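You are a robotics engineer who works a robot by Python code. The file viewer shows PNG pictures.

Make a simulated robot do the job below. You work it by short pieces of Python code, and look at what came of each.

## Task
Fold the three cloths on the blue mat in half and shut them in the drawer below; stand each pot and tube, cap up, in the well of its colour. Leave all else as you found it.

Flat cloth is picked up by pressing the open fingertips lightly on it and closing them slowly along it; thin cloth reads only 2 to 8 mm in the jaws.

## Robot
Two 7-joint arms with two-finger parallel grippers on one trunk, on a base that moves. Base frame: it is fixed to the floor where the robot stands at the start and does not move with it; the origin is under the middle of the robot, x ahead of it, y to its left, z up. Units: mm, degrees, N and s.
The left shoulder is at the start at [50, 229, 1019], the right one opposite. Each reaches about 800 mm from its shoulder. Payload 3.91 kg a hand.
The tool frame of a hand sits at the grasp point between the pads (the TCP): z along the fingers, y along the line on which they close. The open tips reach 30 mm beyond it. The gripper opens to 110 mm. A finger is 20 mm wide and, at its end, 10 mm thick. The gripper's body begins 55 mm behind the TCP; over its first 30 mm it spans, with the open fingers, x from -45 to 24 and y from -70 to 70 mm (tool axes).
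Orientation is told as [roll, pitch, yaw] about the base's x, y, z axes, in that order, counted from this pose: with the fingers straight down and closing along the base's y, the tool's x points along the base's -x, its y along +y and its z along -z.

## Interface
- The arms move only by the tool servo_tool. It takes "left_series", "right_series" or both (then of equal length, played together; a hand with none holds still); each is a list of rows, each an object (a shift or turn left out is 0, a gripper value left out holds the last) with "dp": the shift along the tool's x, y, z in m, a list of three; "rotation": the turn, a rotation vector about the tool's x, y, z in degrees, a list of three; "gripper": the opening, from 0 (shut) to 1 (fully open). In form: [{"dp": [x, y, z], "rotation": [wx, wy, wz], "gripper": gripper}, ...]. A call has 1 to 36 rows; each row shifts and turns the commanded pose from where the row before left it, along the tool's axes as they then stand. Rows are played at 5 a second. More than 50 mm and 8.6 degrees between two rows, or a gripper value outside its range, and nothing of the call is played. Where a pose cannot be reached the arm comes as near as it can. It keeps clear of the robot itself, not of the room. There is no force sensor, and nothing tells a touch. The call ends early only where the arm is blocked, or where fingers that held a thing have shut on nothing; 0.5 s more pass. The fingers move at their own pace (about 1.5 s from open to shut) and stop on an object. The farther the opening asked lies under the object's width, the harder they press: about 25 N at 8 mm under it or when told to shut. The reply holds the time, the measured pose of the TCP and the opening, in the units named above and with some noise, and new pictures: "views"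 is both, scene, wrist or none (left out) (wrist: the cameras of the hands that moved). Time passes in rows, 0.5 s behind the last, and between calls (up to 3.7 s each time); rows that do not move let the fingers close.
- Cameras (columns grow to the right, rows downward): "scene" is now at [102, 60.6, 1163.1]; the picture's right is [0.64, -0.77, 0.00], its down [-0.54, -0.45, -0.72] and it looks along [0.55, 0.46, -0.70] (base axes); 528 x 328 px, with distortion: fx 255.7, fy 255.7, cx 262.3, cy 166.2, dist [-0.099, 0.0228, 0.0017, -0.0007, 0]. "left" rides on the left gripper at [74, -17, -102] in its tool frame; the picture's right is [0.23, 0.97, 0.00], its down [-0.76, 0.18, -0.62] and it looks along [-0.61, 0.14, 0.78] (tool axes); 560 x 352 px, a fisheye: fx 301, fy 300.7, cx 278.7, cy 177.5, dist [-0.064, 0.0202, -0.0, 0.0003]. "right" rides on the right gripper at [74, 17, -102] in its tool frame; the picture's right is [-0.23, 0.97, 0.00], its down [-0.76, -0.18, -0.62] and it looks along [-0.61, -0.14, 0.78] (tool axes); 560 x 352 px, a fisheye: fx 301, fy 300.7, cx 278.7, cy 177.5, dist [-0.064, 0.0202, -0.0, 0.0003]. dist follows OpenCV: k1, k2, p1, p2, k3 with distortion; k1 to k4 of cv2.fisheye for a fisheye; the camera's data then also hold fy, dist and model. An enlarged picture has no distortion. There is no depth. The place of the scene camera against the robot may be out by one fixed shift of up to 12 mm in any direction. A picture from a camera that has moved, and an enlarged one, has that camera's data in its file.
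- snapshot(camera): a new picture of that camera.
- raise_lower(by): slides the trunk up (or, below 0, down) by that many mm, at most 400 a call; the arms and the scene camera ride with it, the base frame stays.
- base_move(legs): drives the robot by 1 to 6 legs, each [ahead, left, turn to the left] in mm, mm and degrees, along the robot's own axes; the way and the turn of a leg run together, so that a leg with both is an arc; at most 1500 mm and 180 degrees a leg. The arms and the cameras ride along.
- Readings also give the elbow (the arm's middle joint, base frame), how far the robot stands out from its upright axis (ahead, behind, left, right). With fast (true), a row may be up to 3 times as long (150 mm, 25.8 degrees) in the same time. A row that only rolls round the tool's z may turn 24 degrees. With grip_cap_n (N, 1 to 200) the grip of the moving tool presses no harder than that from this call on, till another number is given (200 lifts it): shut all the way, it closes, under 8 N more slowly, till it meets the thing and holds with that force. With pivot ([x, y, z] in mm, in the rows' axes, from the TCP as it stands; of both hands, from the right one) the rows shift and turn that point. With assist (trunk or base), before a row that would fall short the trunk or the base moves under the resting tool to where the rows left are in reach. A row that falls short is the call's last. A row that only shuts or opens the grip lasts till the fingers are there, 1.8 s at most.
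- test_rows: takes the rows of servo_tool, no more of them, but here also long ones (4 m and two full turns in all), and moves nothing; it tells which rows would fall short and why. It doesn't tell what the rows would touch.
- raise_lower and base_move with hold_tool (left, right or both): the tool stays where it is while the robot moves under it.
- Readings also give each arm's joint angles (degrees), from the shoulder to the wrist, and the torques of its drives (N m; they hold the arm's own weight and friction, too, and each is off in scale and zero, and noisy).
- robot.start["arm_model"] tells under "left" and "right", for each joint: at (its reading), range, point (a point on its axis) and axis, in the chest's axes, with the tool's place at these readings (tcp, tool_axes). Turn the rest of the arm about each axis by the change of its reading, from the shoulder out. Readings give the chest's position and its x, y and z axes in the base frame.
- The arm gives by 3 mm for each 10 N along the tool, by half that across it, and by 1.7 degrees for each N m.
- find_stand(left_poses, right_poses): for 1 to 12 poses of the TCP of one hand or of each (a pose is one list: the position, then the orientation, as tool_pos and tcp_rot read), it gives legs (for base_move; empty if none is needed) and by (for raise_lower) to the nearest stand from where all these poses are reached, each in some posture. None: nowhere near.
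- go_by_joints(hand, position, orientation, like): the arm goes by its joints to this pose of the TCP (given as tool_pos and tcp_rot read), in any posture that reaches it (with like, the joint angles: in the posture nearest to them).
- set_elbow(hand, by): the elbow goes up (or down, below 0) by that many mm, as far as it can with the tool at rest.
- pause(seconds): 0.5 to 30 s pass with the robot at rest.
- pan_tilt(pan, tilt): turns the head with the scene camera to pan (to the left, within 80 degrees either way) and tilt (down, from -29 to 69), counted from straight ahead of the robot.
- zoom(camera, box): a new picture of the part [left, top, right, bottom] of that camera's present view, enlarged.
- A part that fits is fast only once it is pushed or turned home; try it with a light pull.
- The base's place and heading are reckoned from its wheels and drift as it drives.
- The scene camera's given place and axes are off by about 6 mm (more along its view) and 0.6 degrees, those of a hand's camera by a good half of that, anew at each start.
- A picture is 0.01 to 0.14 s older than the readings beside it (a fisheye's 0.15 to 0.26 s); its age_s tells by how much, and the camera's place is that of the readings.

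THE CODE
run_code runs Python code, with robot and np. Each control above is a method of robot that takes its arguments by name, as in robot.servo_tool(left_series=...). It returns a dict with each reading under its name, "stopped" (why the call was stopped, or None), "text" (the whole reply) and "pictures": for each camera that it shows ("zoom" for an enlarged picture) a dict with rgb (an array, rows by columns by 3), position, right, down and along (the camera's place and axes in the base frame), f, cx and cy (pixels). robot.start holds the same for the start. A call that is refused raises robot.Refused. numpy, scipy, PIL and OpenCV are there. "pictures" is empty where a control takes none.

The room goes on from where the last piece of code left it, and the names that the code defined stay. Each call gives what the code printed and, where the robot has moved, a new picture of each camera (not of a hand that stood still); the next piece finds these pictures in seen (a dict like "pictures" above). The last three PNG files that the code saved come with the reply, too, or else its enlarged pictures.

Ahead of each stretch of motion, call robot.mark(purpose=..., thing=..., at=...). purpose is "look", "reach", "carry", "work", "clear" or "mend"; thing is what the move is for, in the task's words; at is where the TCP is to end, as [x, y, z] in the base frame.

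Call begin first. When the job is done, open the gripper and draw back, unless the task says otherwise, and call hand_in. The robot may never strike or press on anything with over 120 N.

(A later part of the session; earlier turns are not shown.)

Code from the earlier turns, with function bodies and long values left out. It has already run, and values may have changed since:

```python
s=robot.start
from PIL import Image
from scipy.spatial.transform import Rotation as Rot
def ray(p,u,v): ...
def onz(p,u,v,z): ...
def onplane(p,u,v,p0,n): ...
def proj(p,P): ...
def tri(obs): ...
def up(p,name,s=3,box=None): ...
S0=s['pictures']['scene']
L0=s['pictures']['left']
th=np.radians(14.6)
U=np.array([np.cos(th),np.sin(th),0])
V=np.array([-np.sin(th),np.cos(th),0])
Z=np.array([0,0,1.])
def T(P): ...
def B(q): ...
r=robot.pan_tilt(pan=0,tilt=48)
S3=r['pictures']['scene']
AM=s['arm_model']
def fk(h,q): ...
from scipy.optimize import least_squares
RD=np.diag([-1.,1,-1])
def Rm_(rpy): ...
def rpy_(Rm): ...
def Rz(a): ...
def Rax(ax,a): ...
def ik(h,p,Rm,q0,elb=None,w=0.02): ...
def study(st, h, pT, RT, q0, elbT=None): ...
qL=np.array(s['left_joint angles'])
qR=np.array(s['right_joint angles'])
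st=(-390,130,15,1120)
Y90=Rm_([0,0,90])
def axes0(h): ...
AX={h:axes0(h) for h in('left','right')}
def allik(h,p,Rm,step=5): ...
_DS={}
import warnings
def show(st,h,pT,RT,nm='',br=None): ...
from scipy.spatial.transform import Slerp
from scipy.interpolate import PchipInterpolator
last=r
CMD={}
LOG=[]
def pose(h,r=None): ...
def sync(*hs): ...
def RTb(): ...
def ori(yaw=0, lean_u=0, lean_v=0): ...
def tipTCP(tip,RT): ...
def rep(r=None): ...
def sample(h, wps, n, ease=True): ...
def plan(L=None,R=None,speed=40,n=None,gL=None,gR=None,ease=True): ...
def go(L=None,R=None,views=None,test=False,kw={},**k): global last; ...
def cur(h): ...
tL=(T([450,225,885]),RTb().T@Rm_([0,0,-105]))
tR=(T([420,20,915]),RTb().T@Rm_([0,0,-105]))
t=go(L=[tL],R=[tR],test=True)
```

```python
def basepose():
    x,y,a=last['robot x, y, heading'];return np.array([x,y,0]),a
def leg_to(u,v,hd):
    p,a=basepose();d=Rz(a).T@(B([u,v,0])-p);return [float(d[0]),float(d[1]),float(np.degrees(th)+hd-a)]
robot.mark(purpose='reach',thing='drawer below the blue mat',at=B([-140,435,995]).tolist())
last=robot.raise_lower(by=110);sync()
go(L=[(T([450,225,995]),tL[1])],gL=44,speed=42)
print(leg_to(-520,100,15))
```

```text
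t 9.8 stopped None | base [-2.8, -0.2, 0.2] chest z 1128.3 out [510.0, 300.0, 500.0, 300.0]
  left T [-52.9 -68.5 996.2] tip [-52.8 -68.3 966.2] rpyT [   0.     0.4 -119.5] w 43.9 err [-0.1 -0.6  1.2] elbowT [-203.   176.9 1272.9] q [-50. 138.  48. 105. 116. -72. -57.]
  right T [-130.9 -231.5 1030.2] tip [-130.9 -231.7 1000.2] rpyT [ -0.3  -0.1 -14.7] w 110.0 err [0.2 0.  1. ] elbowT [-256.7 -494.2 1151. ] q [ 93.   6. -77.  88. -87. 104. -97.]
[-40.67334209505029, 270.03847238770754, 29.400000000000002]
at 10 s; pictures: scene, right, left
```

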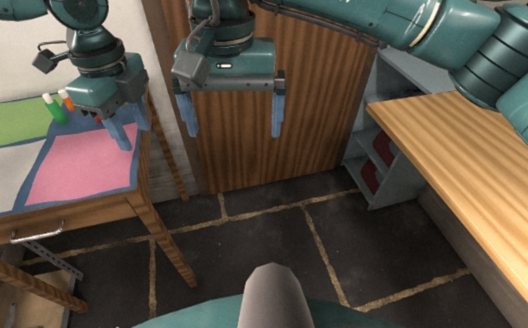

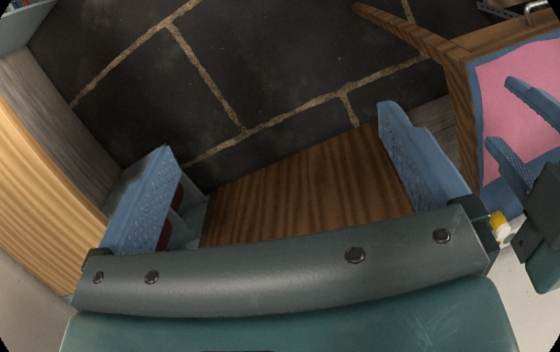

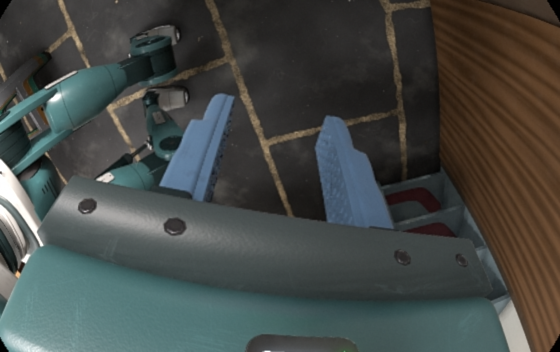

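```python
L1=seen['left'];S4=seen['scene'];R1=seen['right'];up(L1,'a.png',3,(0,0,300,260));up(S4,'b.png',4,(0,80,220,320))
def chest(): return np.array(last['chest position']),np.array(last['chest axes']).T
c,Rc=chest();p,Rm=pose('left')
for sw,q,e in allik('left',p-c,Rm,10):
    if q[5]<0: print(sw,np.round(q),np.round(e+c))
print(onz(L1,160,35,50),onz(L1,172,98,50),onz(L1,180,32,50))
t=go(L=[(T([600,150,1000]),tL[1])],test=True)
```

```text
70 [  75.   46.  -60.  105.   84. -111.  -50.] [ 272.  441. 1081.]
80 [  86.   49.  -74.  105.   90. -103.  -50.] [ 266.  452. 1119.]
90 [ 98.  50. -90. 105.  96. -95. -50.] [ 261.  455. 1158.]
100 [ 110.   49. -105.  105.  102.  -87.  -52.] [ 255.  452. 1198.]
110 [ 121.   46. -120.  105.  108.  -79.  -54.] [ 249.  442. 1236.]
110 [-59. 134.  60. 105. 108. -79. -54.] [ 249.  442. 1236.]
120 [ 130.   42. -132.  105.  115.  -72.  -57.] [ 244.  425. 1272.]
120 [-50. 138.  48. 105. 115. -72. -57.] [ 244.  425. 1272.]
130 [ 136.   36. -143.  105.  123.  -65.  -61.] [ 239.  402. 1304.]
130 [-44. 144.  37. 105. 123. -65. -61.] [ 239.  402. 1304.]
[ 15.5 149.3  50. ] [  20.3 -114.    50. ] [ 95.1 147.7  50. ]
left hand would fall short: row 4, 5, 6, 7 (row 4: joint 1, 2 at its end (1 is at the shoulder); short by 17.0 mm and 0.0 degrees; another posture of the arm reaches the last pose; with assist the robot looks for a place from which the rows are in reach)
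at 10 s; pictures: scene, a.png, b.png
```

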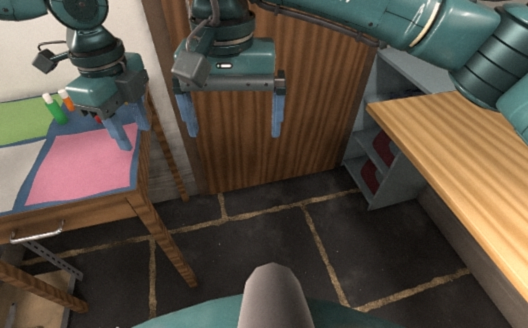

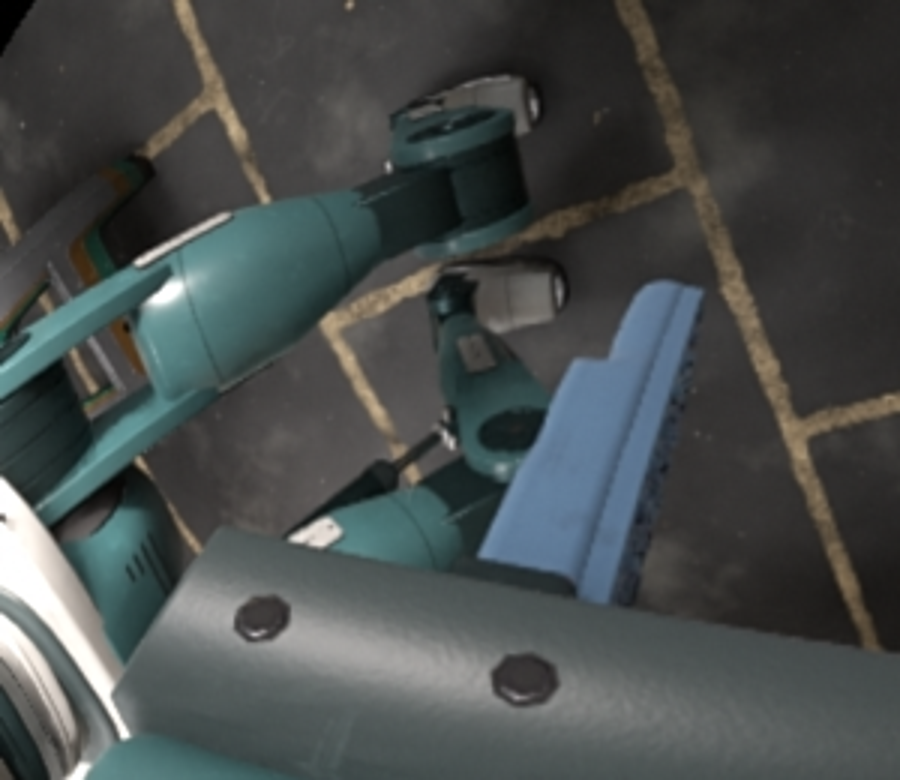

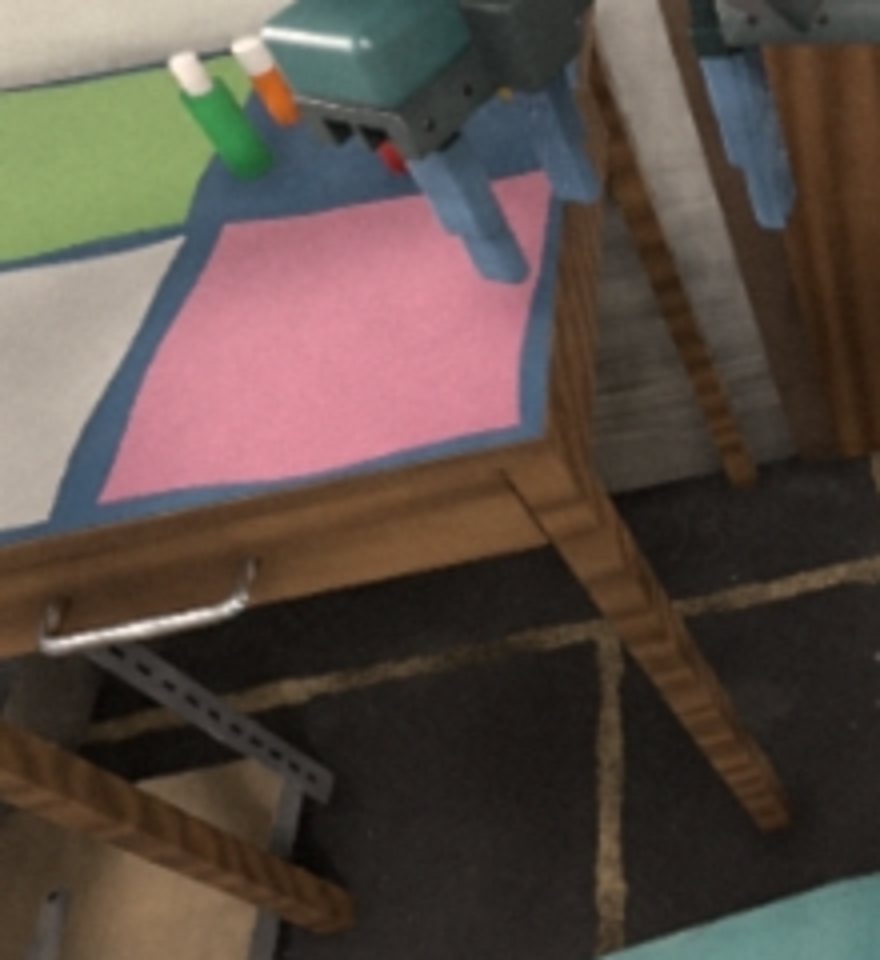

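```python
for uv in [(47,53),(2,80),(40,130),(30,62)]:
    print(uv,[np.round(T(onz(L1,*uv,z))) for z in(0,150,300,500)])
print('knee',[np.round(onz(L1,172,60,z)) for z in(350,400,450)],'thigh',[np.round(onz(L1,72,130,z)) for z in(600,650,700)])
z=robot.zoom(camera='left',box=[0,20,140,180])
```

```text
(47, 53) [array([-1093.,   179.,     0.]), array([-948.,  155.,  150.]), array([-804.,  131.,  300.]), array([-610.,   99.,  500.])]
(2, 80) [array([-1525.,   247.,     0.]), array([-1321.,   214.,   150.]), array([-1117.,   181.,   300.]), array([-846.,  137.,  500.])]
(40, 130) [array([-1428.,  -141.,     0.]), array([-1237.,  -121.,   150.]), array([-1047.,  -101.,   300.]), array([-793.,  -75.,  500.])]
(30, 62) [array([-1233.,   204.,     0.]), array([-1069.,   177.,   150.]), array([-905.,  149.,  300.]), array([-687.,  113.,  500.])]
knee [array([163., 116., 350.]), array([183., 129., 400.]), array([202., 141., 450.])] thigh [array([-29.,  62., 600.]), array([ 19.,  86., 650.]), array([ 67., 110., 700.])]
at 10 s; pictures: 017_zoom.png
```

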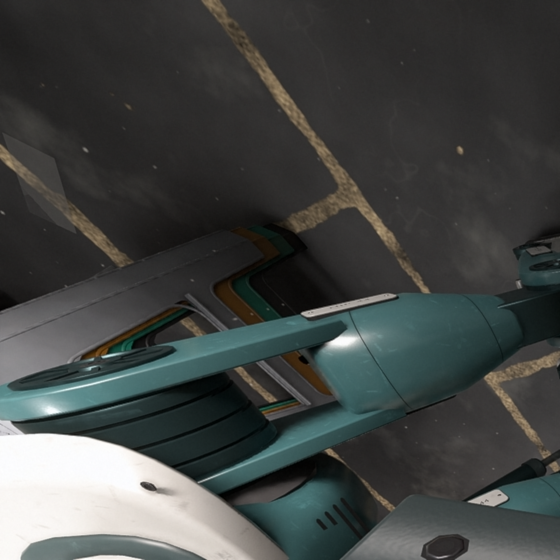

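```python
c,Rc=chest();pt=np.array([500,205,1000.]);Rt=Rm_([0,0,-105])
sol=[x for x in allik('left',pt-c,Rt,5) if x[1][5]<0 and x[1][1]<90 and x[0]==105][0];print(sol)
robot.mark(purpose='reach',thing='cloths on the blue mat',at=pt.tolist())
try:
    last=robot.go_by_joints(hand='left',position=pt.tolist(),orientation=[0,0,-105],like=sol[1].tolist());sync('left');rep()
except robot.Refused as e: print('refused',e)
```

```text
(105, array([ 111.2,   40. , -109.2,   91.3,  106. ,  -84.7,  -57.1]), array([285.1, 413.8,  84.1]))
t 15.5 stopped None | base [-2.8, -0.2, 0.2] chest z 1129.2 out [560.0, 300.0, 480.0, 300.0]
  left T [  -9.9  -99.6 1000.3] tip [ -9.9 -99.7 970.3] rpyT [   0.1   -0.1 -119.5] w 43.9 err [0. 0. 0.] elbowT [-164.5  157.6 1212.1] q [ 111.   40. -109.   92.  106.  -85.  -57.]
  right T [-131.2 -231.5 1030.2] tip [-131.2 -231.7 1000.2] rpyT [ -0.4   0.  -14.7] w 110.0 err [-0.1  0.   1. ] elbowT [-256.7 -494.2 1151. ] q [ 93.   6. -77.  88. -87. 104. -97.]
at 16 s; pictures: scene, left
```

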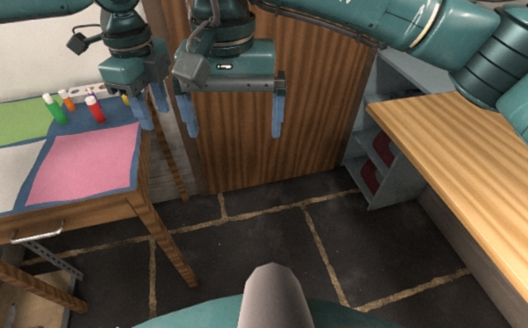

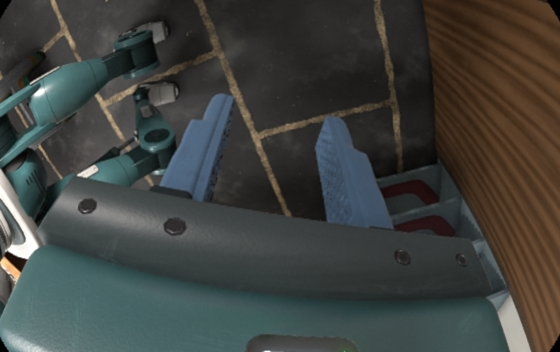

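```python
S5=seen['scene'];L2=seen['left']
Z5a=robot.zoom(camera='scene',box=[30,70,150,145])['pictures']['zoom']
Z5b=robot.zoom(camera='scene',box=[0,150,160,260])['pictures']['zoom']
up(Z5a,'a.png',2);up(Z5b,'b.png',2)
robot.mark(purpose='reach',thing='drawer below the blue mat',at=B([-130,250,1030]).tolist())
last=robot.base_move(legs=[leg_to(-520,100,15)]);sync();rep();print(T(basepose()[0]))
S6=last['pictures']['scene'];up(S6,'c.png',2)
```

```text
t 18.5 stopped None | base [-104.6, 240.7, 29.2] chest z 1129.1 out [560.0, 300.0, 480.0, 300.0]
  left T [-153.6  414.8 1000.4] tip [-153.5  414.7  970.4] rpyT [  0.1  -0.2 -90.4] w 43.9 err [0. 0. 0.] elbowT [-414.1  563.5 1211.9] q [ 111.   40. -109.   92.  106.  -85.  -57.]
  right T [-195.4  240.4 1030.4] tip [-195.3  240.3 1000.4] rpyT [-0.3 -0.1 14.4] w 110.0 err [0. 0. 0.] elbowT [-177.3  -49.9 1151. ] q [ 93.   6. -77.  88. -87. 104. -97.]
[-585.5   87.1    0. ]
at 19 s; pictures: scene, right, left, a.png, b.png, c.png
```

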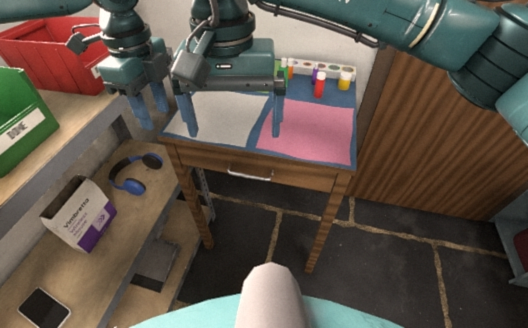

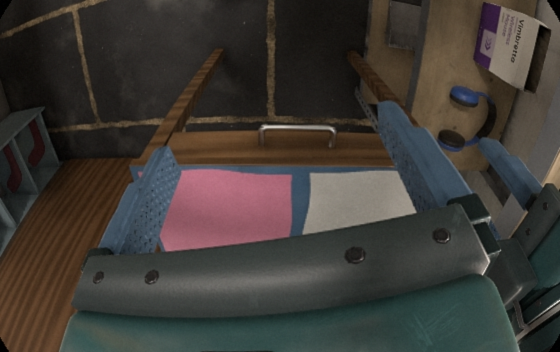

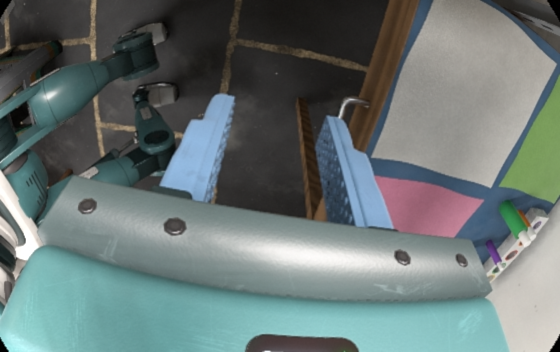

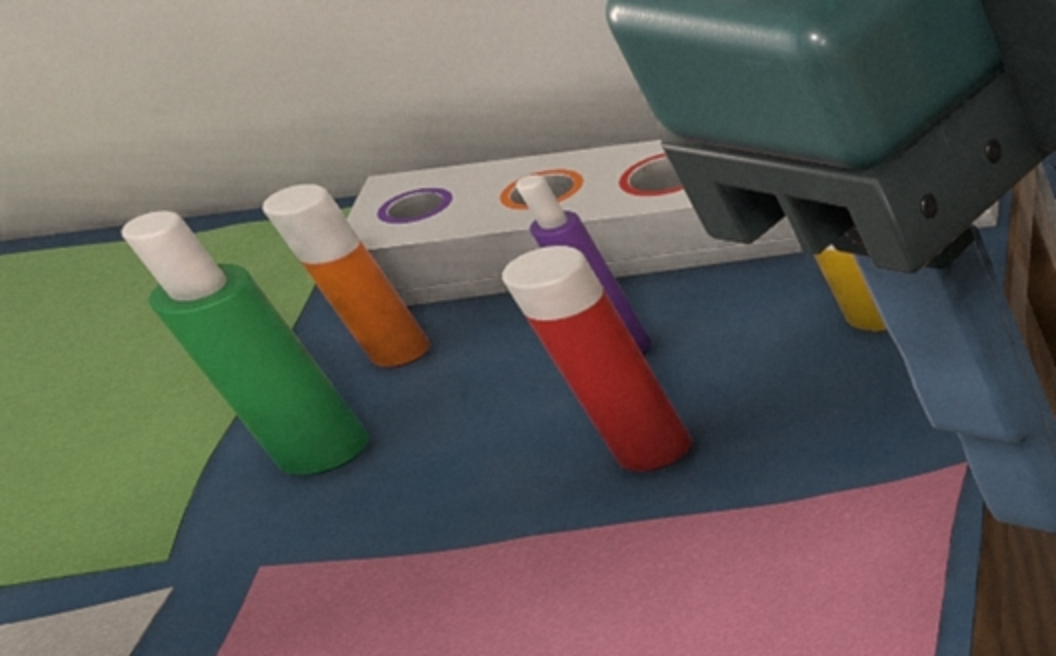

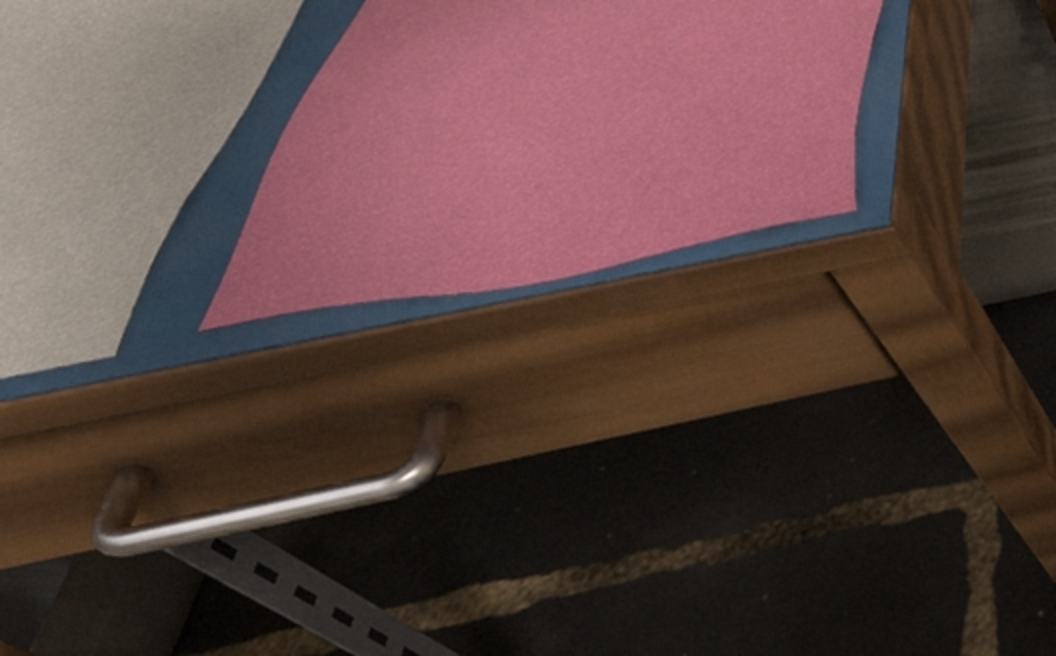

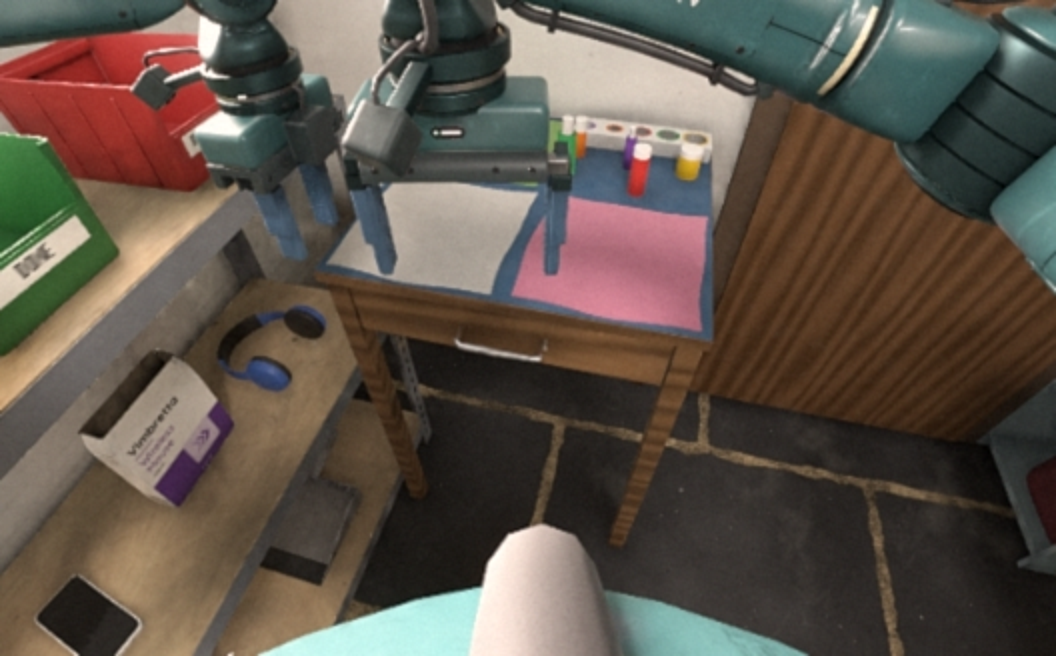

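```python
R2=seen['right'];L3=seen['left']
def zm(cam,box): return robot.zoom(camera=cam,box=box)['pictures']['zoom']
Z6=zm('scene',[150,75,370,205]);ZR=zm('right',[120,100,420,260]);ZL=zm('left',[330,0,560,250])
up(Z6,'a.png',3);up(ZR,'b.png',3);up(ZL,'c.png',2)
print(Z6['rgb'].shape,ZR['rgb'].shape,ZL['rgb'].shape)
```

```text
(328, 528, 3) (560, 560, 3) (560, 560, 3)
at 19 s; pictures: a.png, b.png, c.png
```

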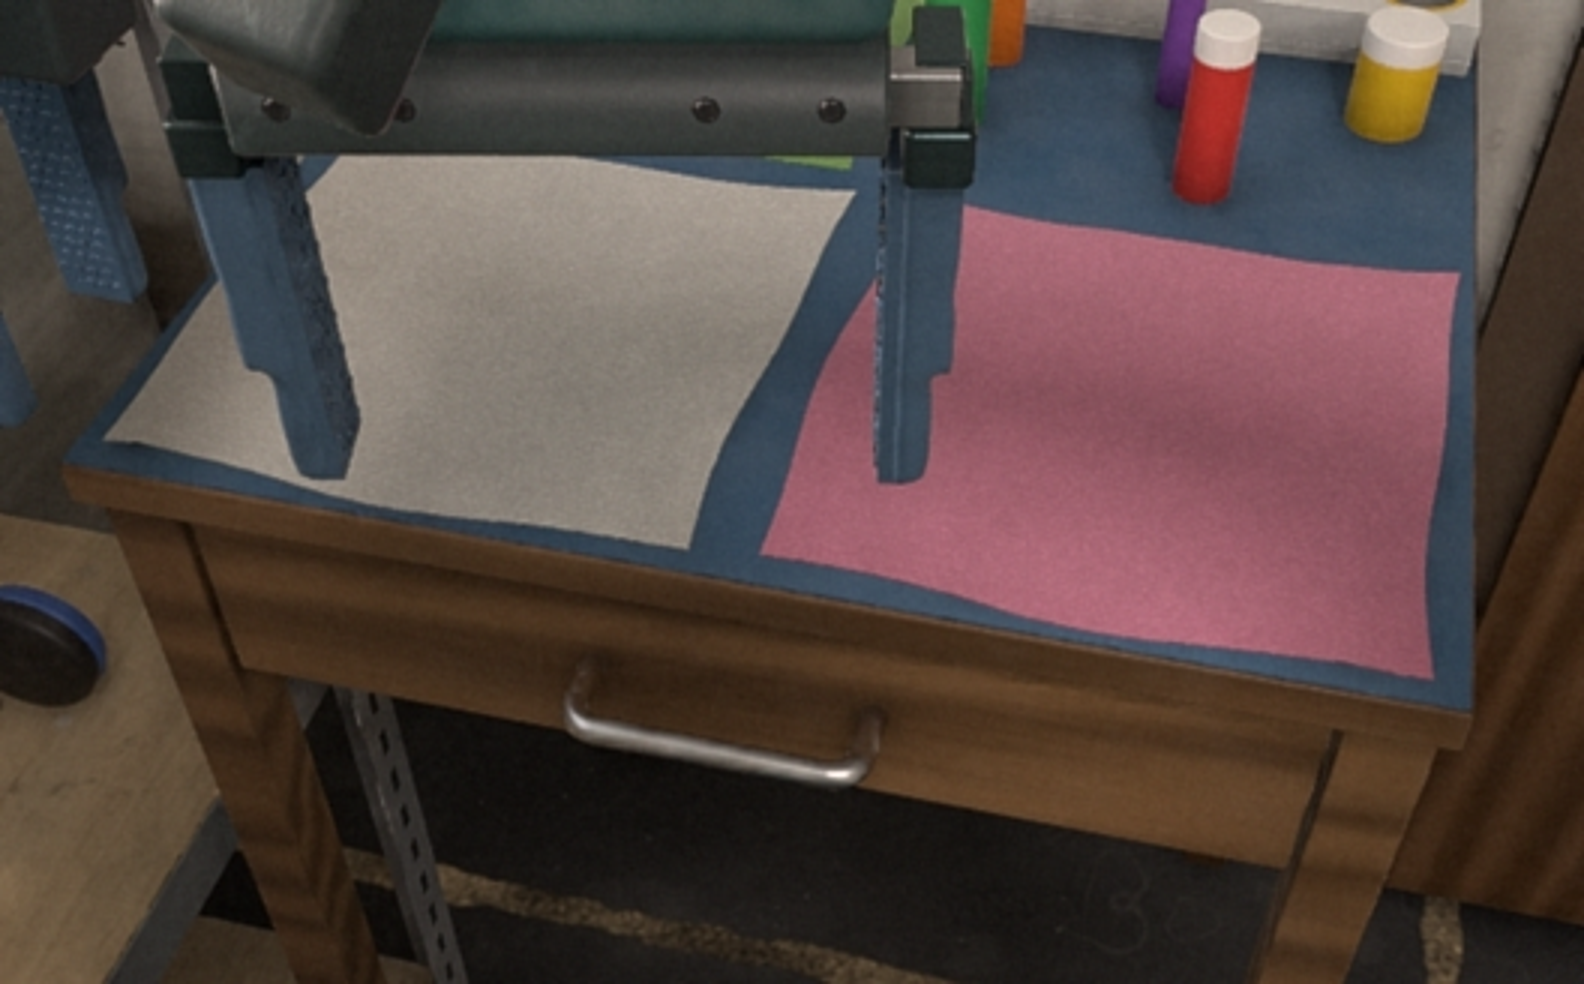

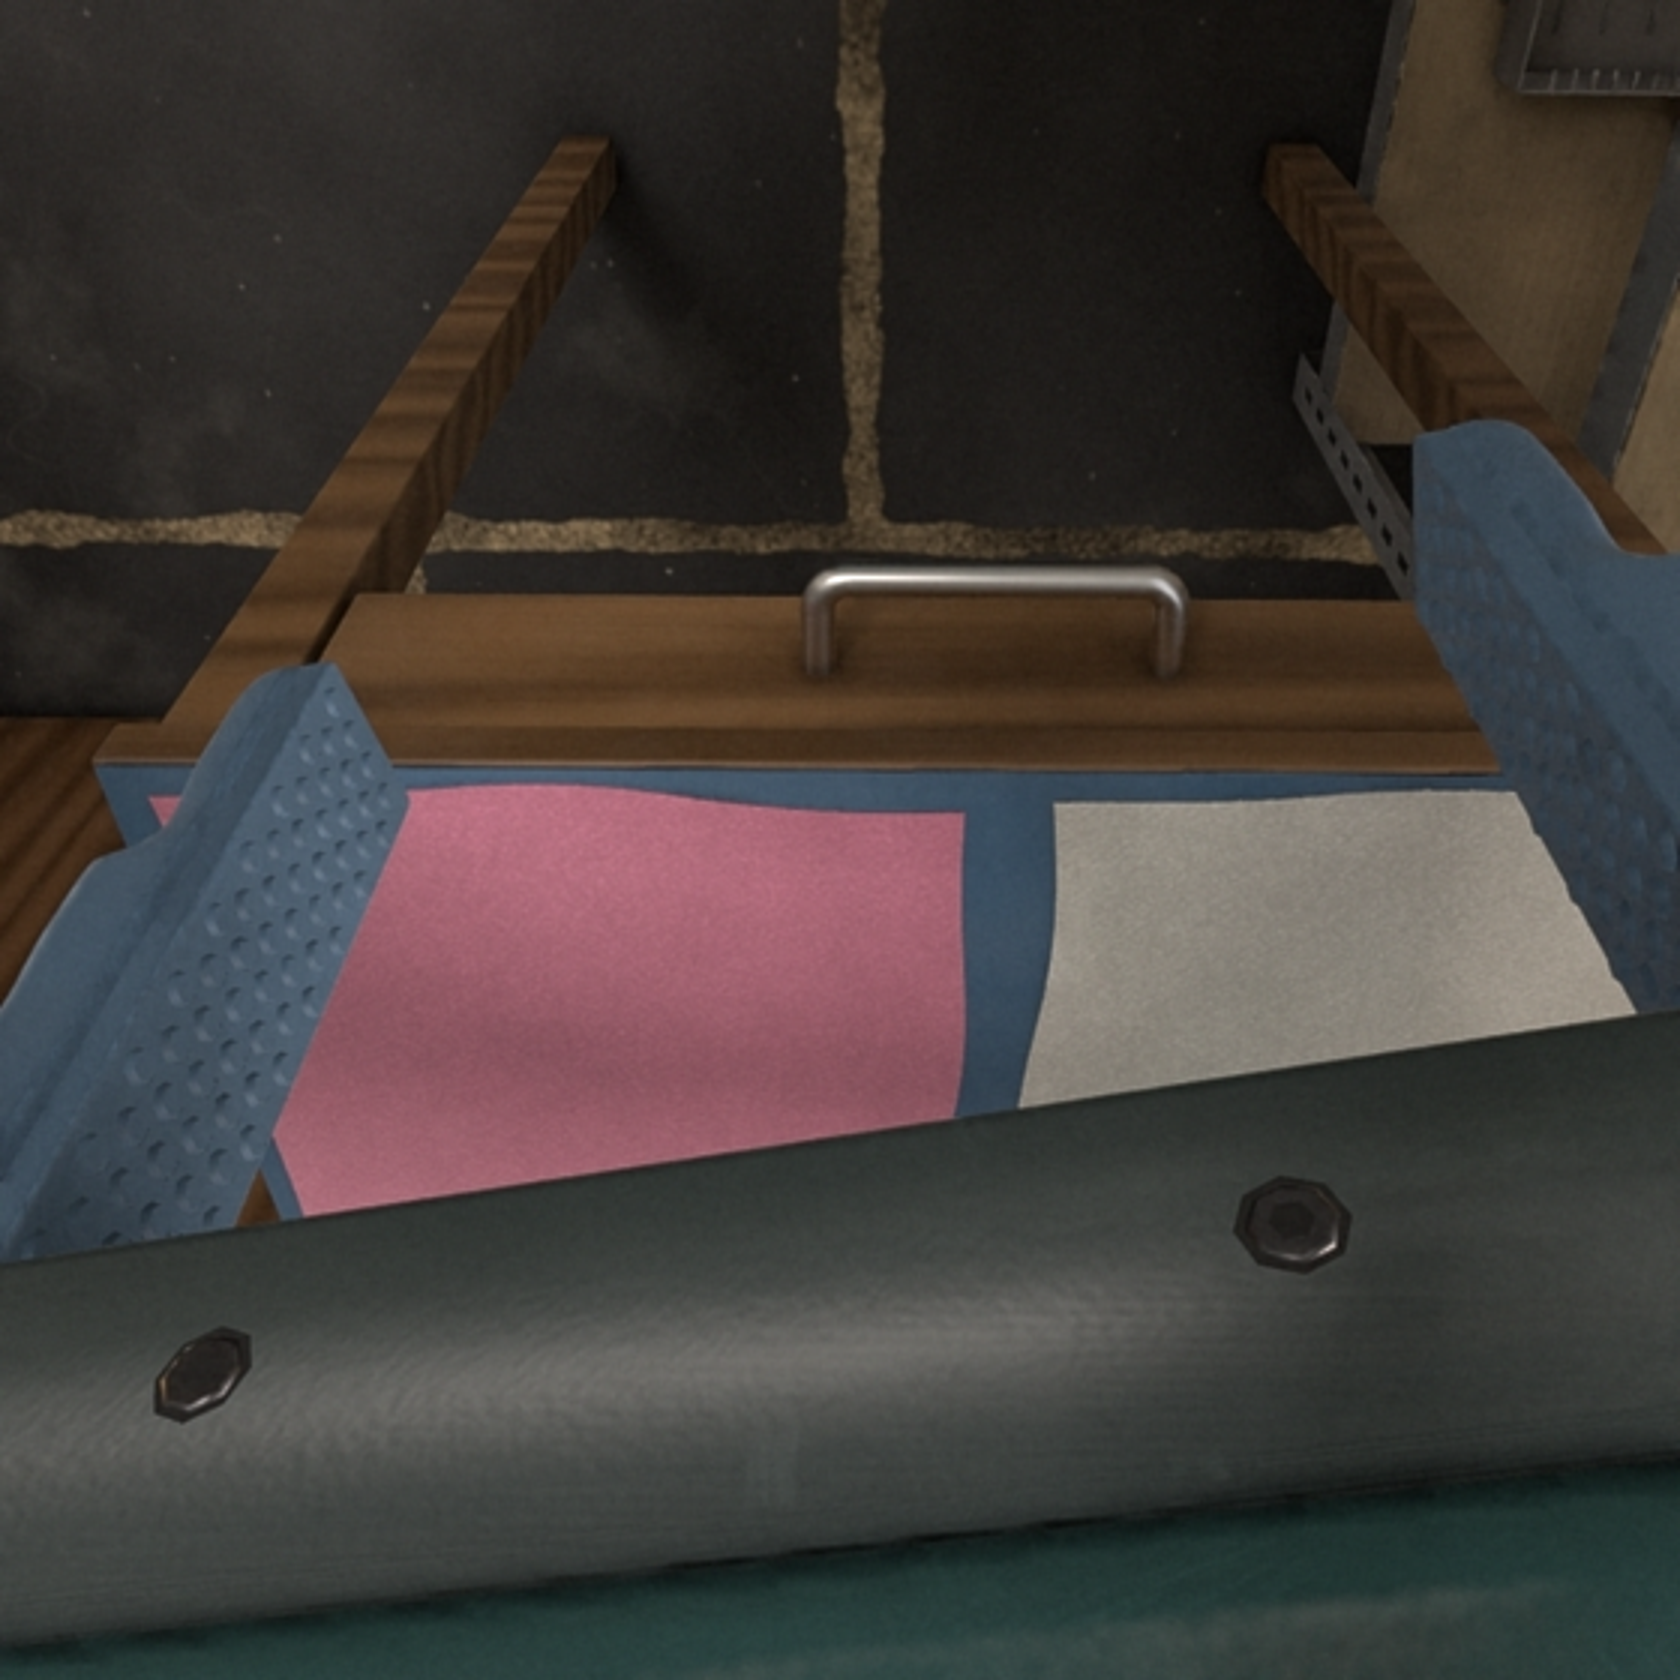

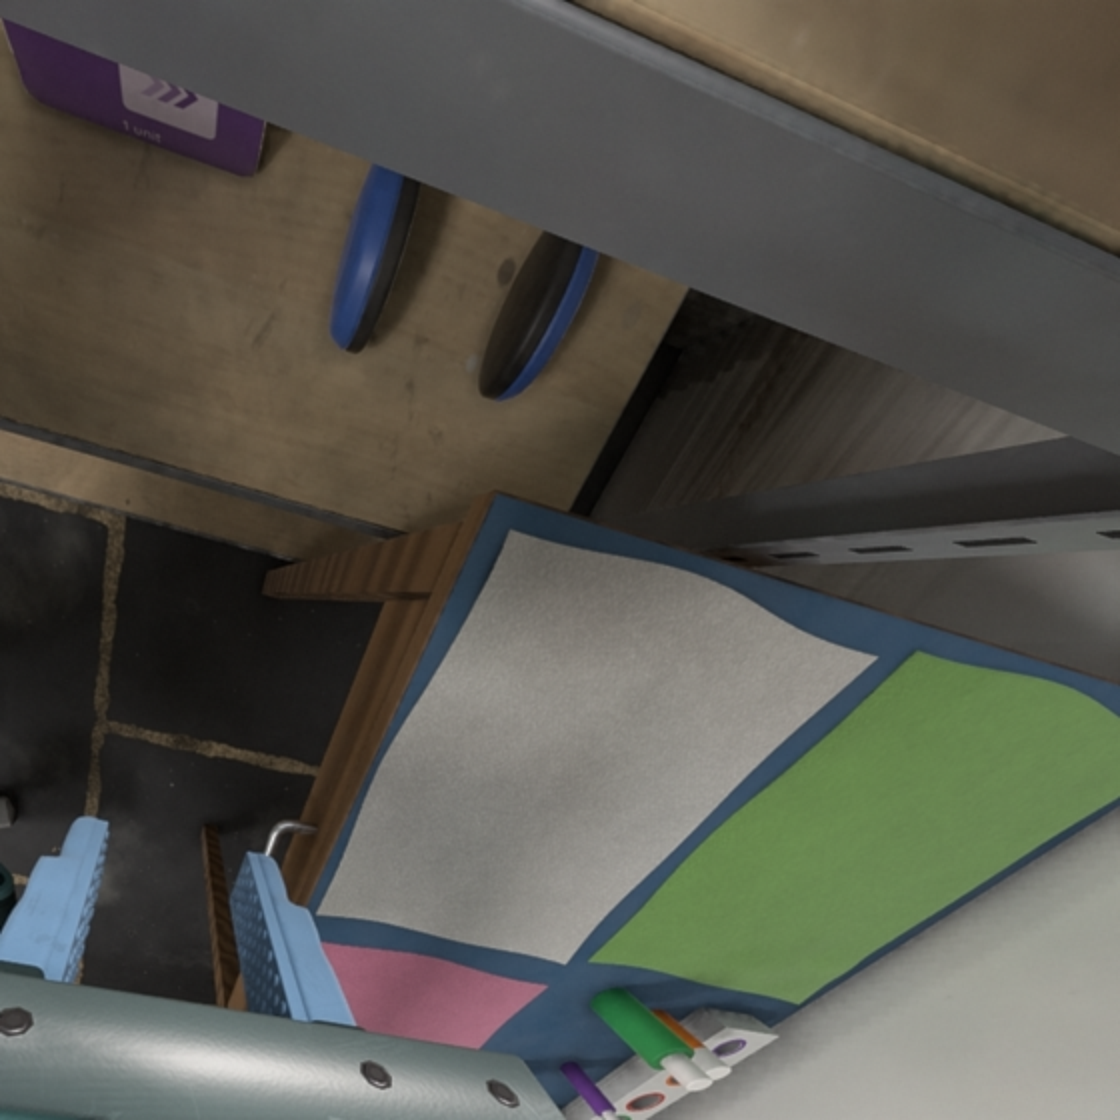

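```python
def o(p,u,v,k): return (p,(u+.5)/k-.5,(v+.5)/k-.5)
pts=dict(
 tabFR=[o(Z6,1471,711,3),o(ZR,95,764,3)],
 tabFL=[o(Z6,64,463,3),o(ZL,496,492,2)],
 pinkFR=[o(Z6,1433,678,3),o(ZR,149,797,3)],
 pinkFL=[o(Z6,761,553,3),o(ZR,964,814,3)],
 greyFR=[o(Z6,689,548,3),o(ZR,1054,802,3),o(ZL,317,913,2)],
 greyFL=[o(Z6,105,439,3),o(ZL,510,530,2)],
 greyBR=[o(Z6,856,192,3),o(ZL,566,964,2)],
 greenFR=[o(Z6,851,168,3),o(ZL,589,961,2)],
 hRbend=[o(Z6,850,773,3),o(ZR,825,585,3)],
 hLbend=[o(Z6,581,722,3),o(ZR,1168,584,3),o(ZL,281,832,2)],
 hRroot=[o(Z6,872,716,3),o(ZR,821,668,3)],
 hLroot=[o(Z6,587,667,3),o(ZR,1169,667,3),o(ZL,312,831,2)],
 panelBR=[o(Z6,1285,866,3),o(ZR,358,595,3)],
 panelBL=[o(Z6,246,668,3),o(ZL,386,601,2)],
 legFR=[o(S6,617,545,2),o(ZR,585,140,3)],
)
for k,v in pts.items():
    X,e=tri(v);print(k,T(X),e)
print('R-L only',T(tri(pts['greyFR'][1:])[0]),T(tri(pts['hLbend'][1:])[0]))
for vv in (575,590,605):
    print(vv,'shelf top edge L',T(onplane(*o(ZL,570,0,2),B([0,vv,0]),V)),T(onplane(*o(ZL,1120,255,2),B([0,vv,0]),V)),' S',T(onplane(*o(S6,0,412,2),B([0,vv,0]),V)),T(onplane(*o(S6,240,190,2),B([0,vv,0]),V)))
```

```text
tabFR [ -1.2  -2.3 779.3] [4.4, 4.4]
tabFL [-15.6 558.9 786.2] [7.9, 7.9]
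pinkFR [  9.  12. 782.] [4.5, 4.5]
pinkFL [-16.8 259.2 812.2] [3.0, 3.0]
greyFR [  6.2 294.3 777.2] [7.9, 4.6, 5.6]
greyFL [  0.3 548.4 787.7] [7.8, 7.8]
greyBR [275.2 291.9 775.1] [5.0, 5.0]
greenFR [296.4 299.6 774.1] [5.3, 5.3]
hRbend [-42.7 217.2 729.6] [2.1, 2.1]
hLbend [-30.5 333.6 705.6] [5.9, 4.2, 3.8]
hRroot [-11.6 215.6 729. ] [2.1, 2.1]
hLroot [ -0.2 340.1 705.3] [5.9, 4.9, 5.3]
panelBR [  3.9  42.2 664.7] [3.6, 3.6]
panelBL [ -1.3 516.5 659.9] [7.0, 7.0]
legFR [-0.9 17.  36.5] [1.3, 1.3]
R-L only [  8.3 292.2 767. ] [-29.1 332.7 695.5]
575 shelf top edge L [-126.4  575.   952.5] [-12.4 575.  958.5]  S [-378.5  575.   951. ] [-56.8 575.  950.2]
590 shelf top edge L [-118.4  590.   926.4] [ 15.7 590.  933.4]  S [-375.5  590.   940.6] [-43.1 590.  939.8]
605 shelf top edge L [-110.4  605.   900.2] [ 43.7 605.  908.3]  S [-372.5  605.   930.1] [-29.5 605.  929.3]
at 19 s; pictures: none, as the robot has not moved
```

```python
def tips(h,r=None):
    r=r or last;p,Rm=pose(h,r);w=r[h+'_width']
    return {(sx,sy):p+Rm@np.array([sx*10,sy*w/2,30]) for sx in(1,-1) for sy in(1,-1)}
rS6=last
from PIL import ImageDraw
def draw(p,name,k,P,box=None):
    im=Image.fromarray(np.asarray(p['rgb']).astype(np.uint8));im=im.resize((im.width*k,im.height*k),Image.BICUBIC);d=ImageDraw.Draw(im)
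    for X in P:
        u,v=(proj(p,X)+.5)*k-.5;d.line([u-6,v,u+6,v],fill=(255,255,0));d.line([u,v-6,u,v+6],fill=(255,255,0))
    if box: im=im.crop(box)
    im.save(name)
ZRt=zm('right',[130,70,430,220]);ZLt=zm('left',[190,60,370,190]);ZSt=zm('scene',[120,80,300,150])
draw(ZRt,'a.png',3,tips('right').values(),(0,450,1680,1150));draw(ZLt,'b.png',2,tips('left').values());draw(ZSt,'c.png',3,list(tips('right').values())+list(tips('left').values()))
for nm,p,h in(('R',ZRt,'right'),('L',ZLt,'left'),('SR',ZSt,'right'),('SL',ZSt,'left')):
    print(nm,p['f'],{k:np.round(proj(p,X),1).tolist() for k,X in tips(h).items()})
```

```text
R 475.5 {(1, 1): [453.9, 202.6], (1, -1): [100.2, 278.4], (-1, 1): [454.1, 262.9], (-1, -1): [126.5, 327.3]}
L 845.0 {(1, 1): [417.4, 298.7], (1, -1): [167.7, 245.8], (-1, 1): [382.6, 390.5], (-1, -1): [151.3, 345.5]}
SR 723.7 {(1, 1): [231.1, 253.5], (1, -1): [435.3, 253.0], (-1, 1): [237.4, 228.9], (-1, -1): [434.9, 228.4]}
SL 723.7 {(1, 1): [111.7, 166.5], (1, -1): [75.1, 206.7], (-1, 1): [138.2, 171.0], (-1, -1): [102.9, 211.9]}
at 19 s; pictures: a.png, b.png, c.png
```

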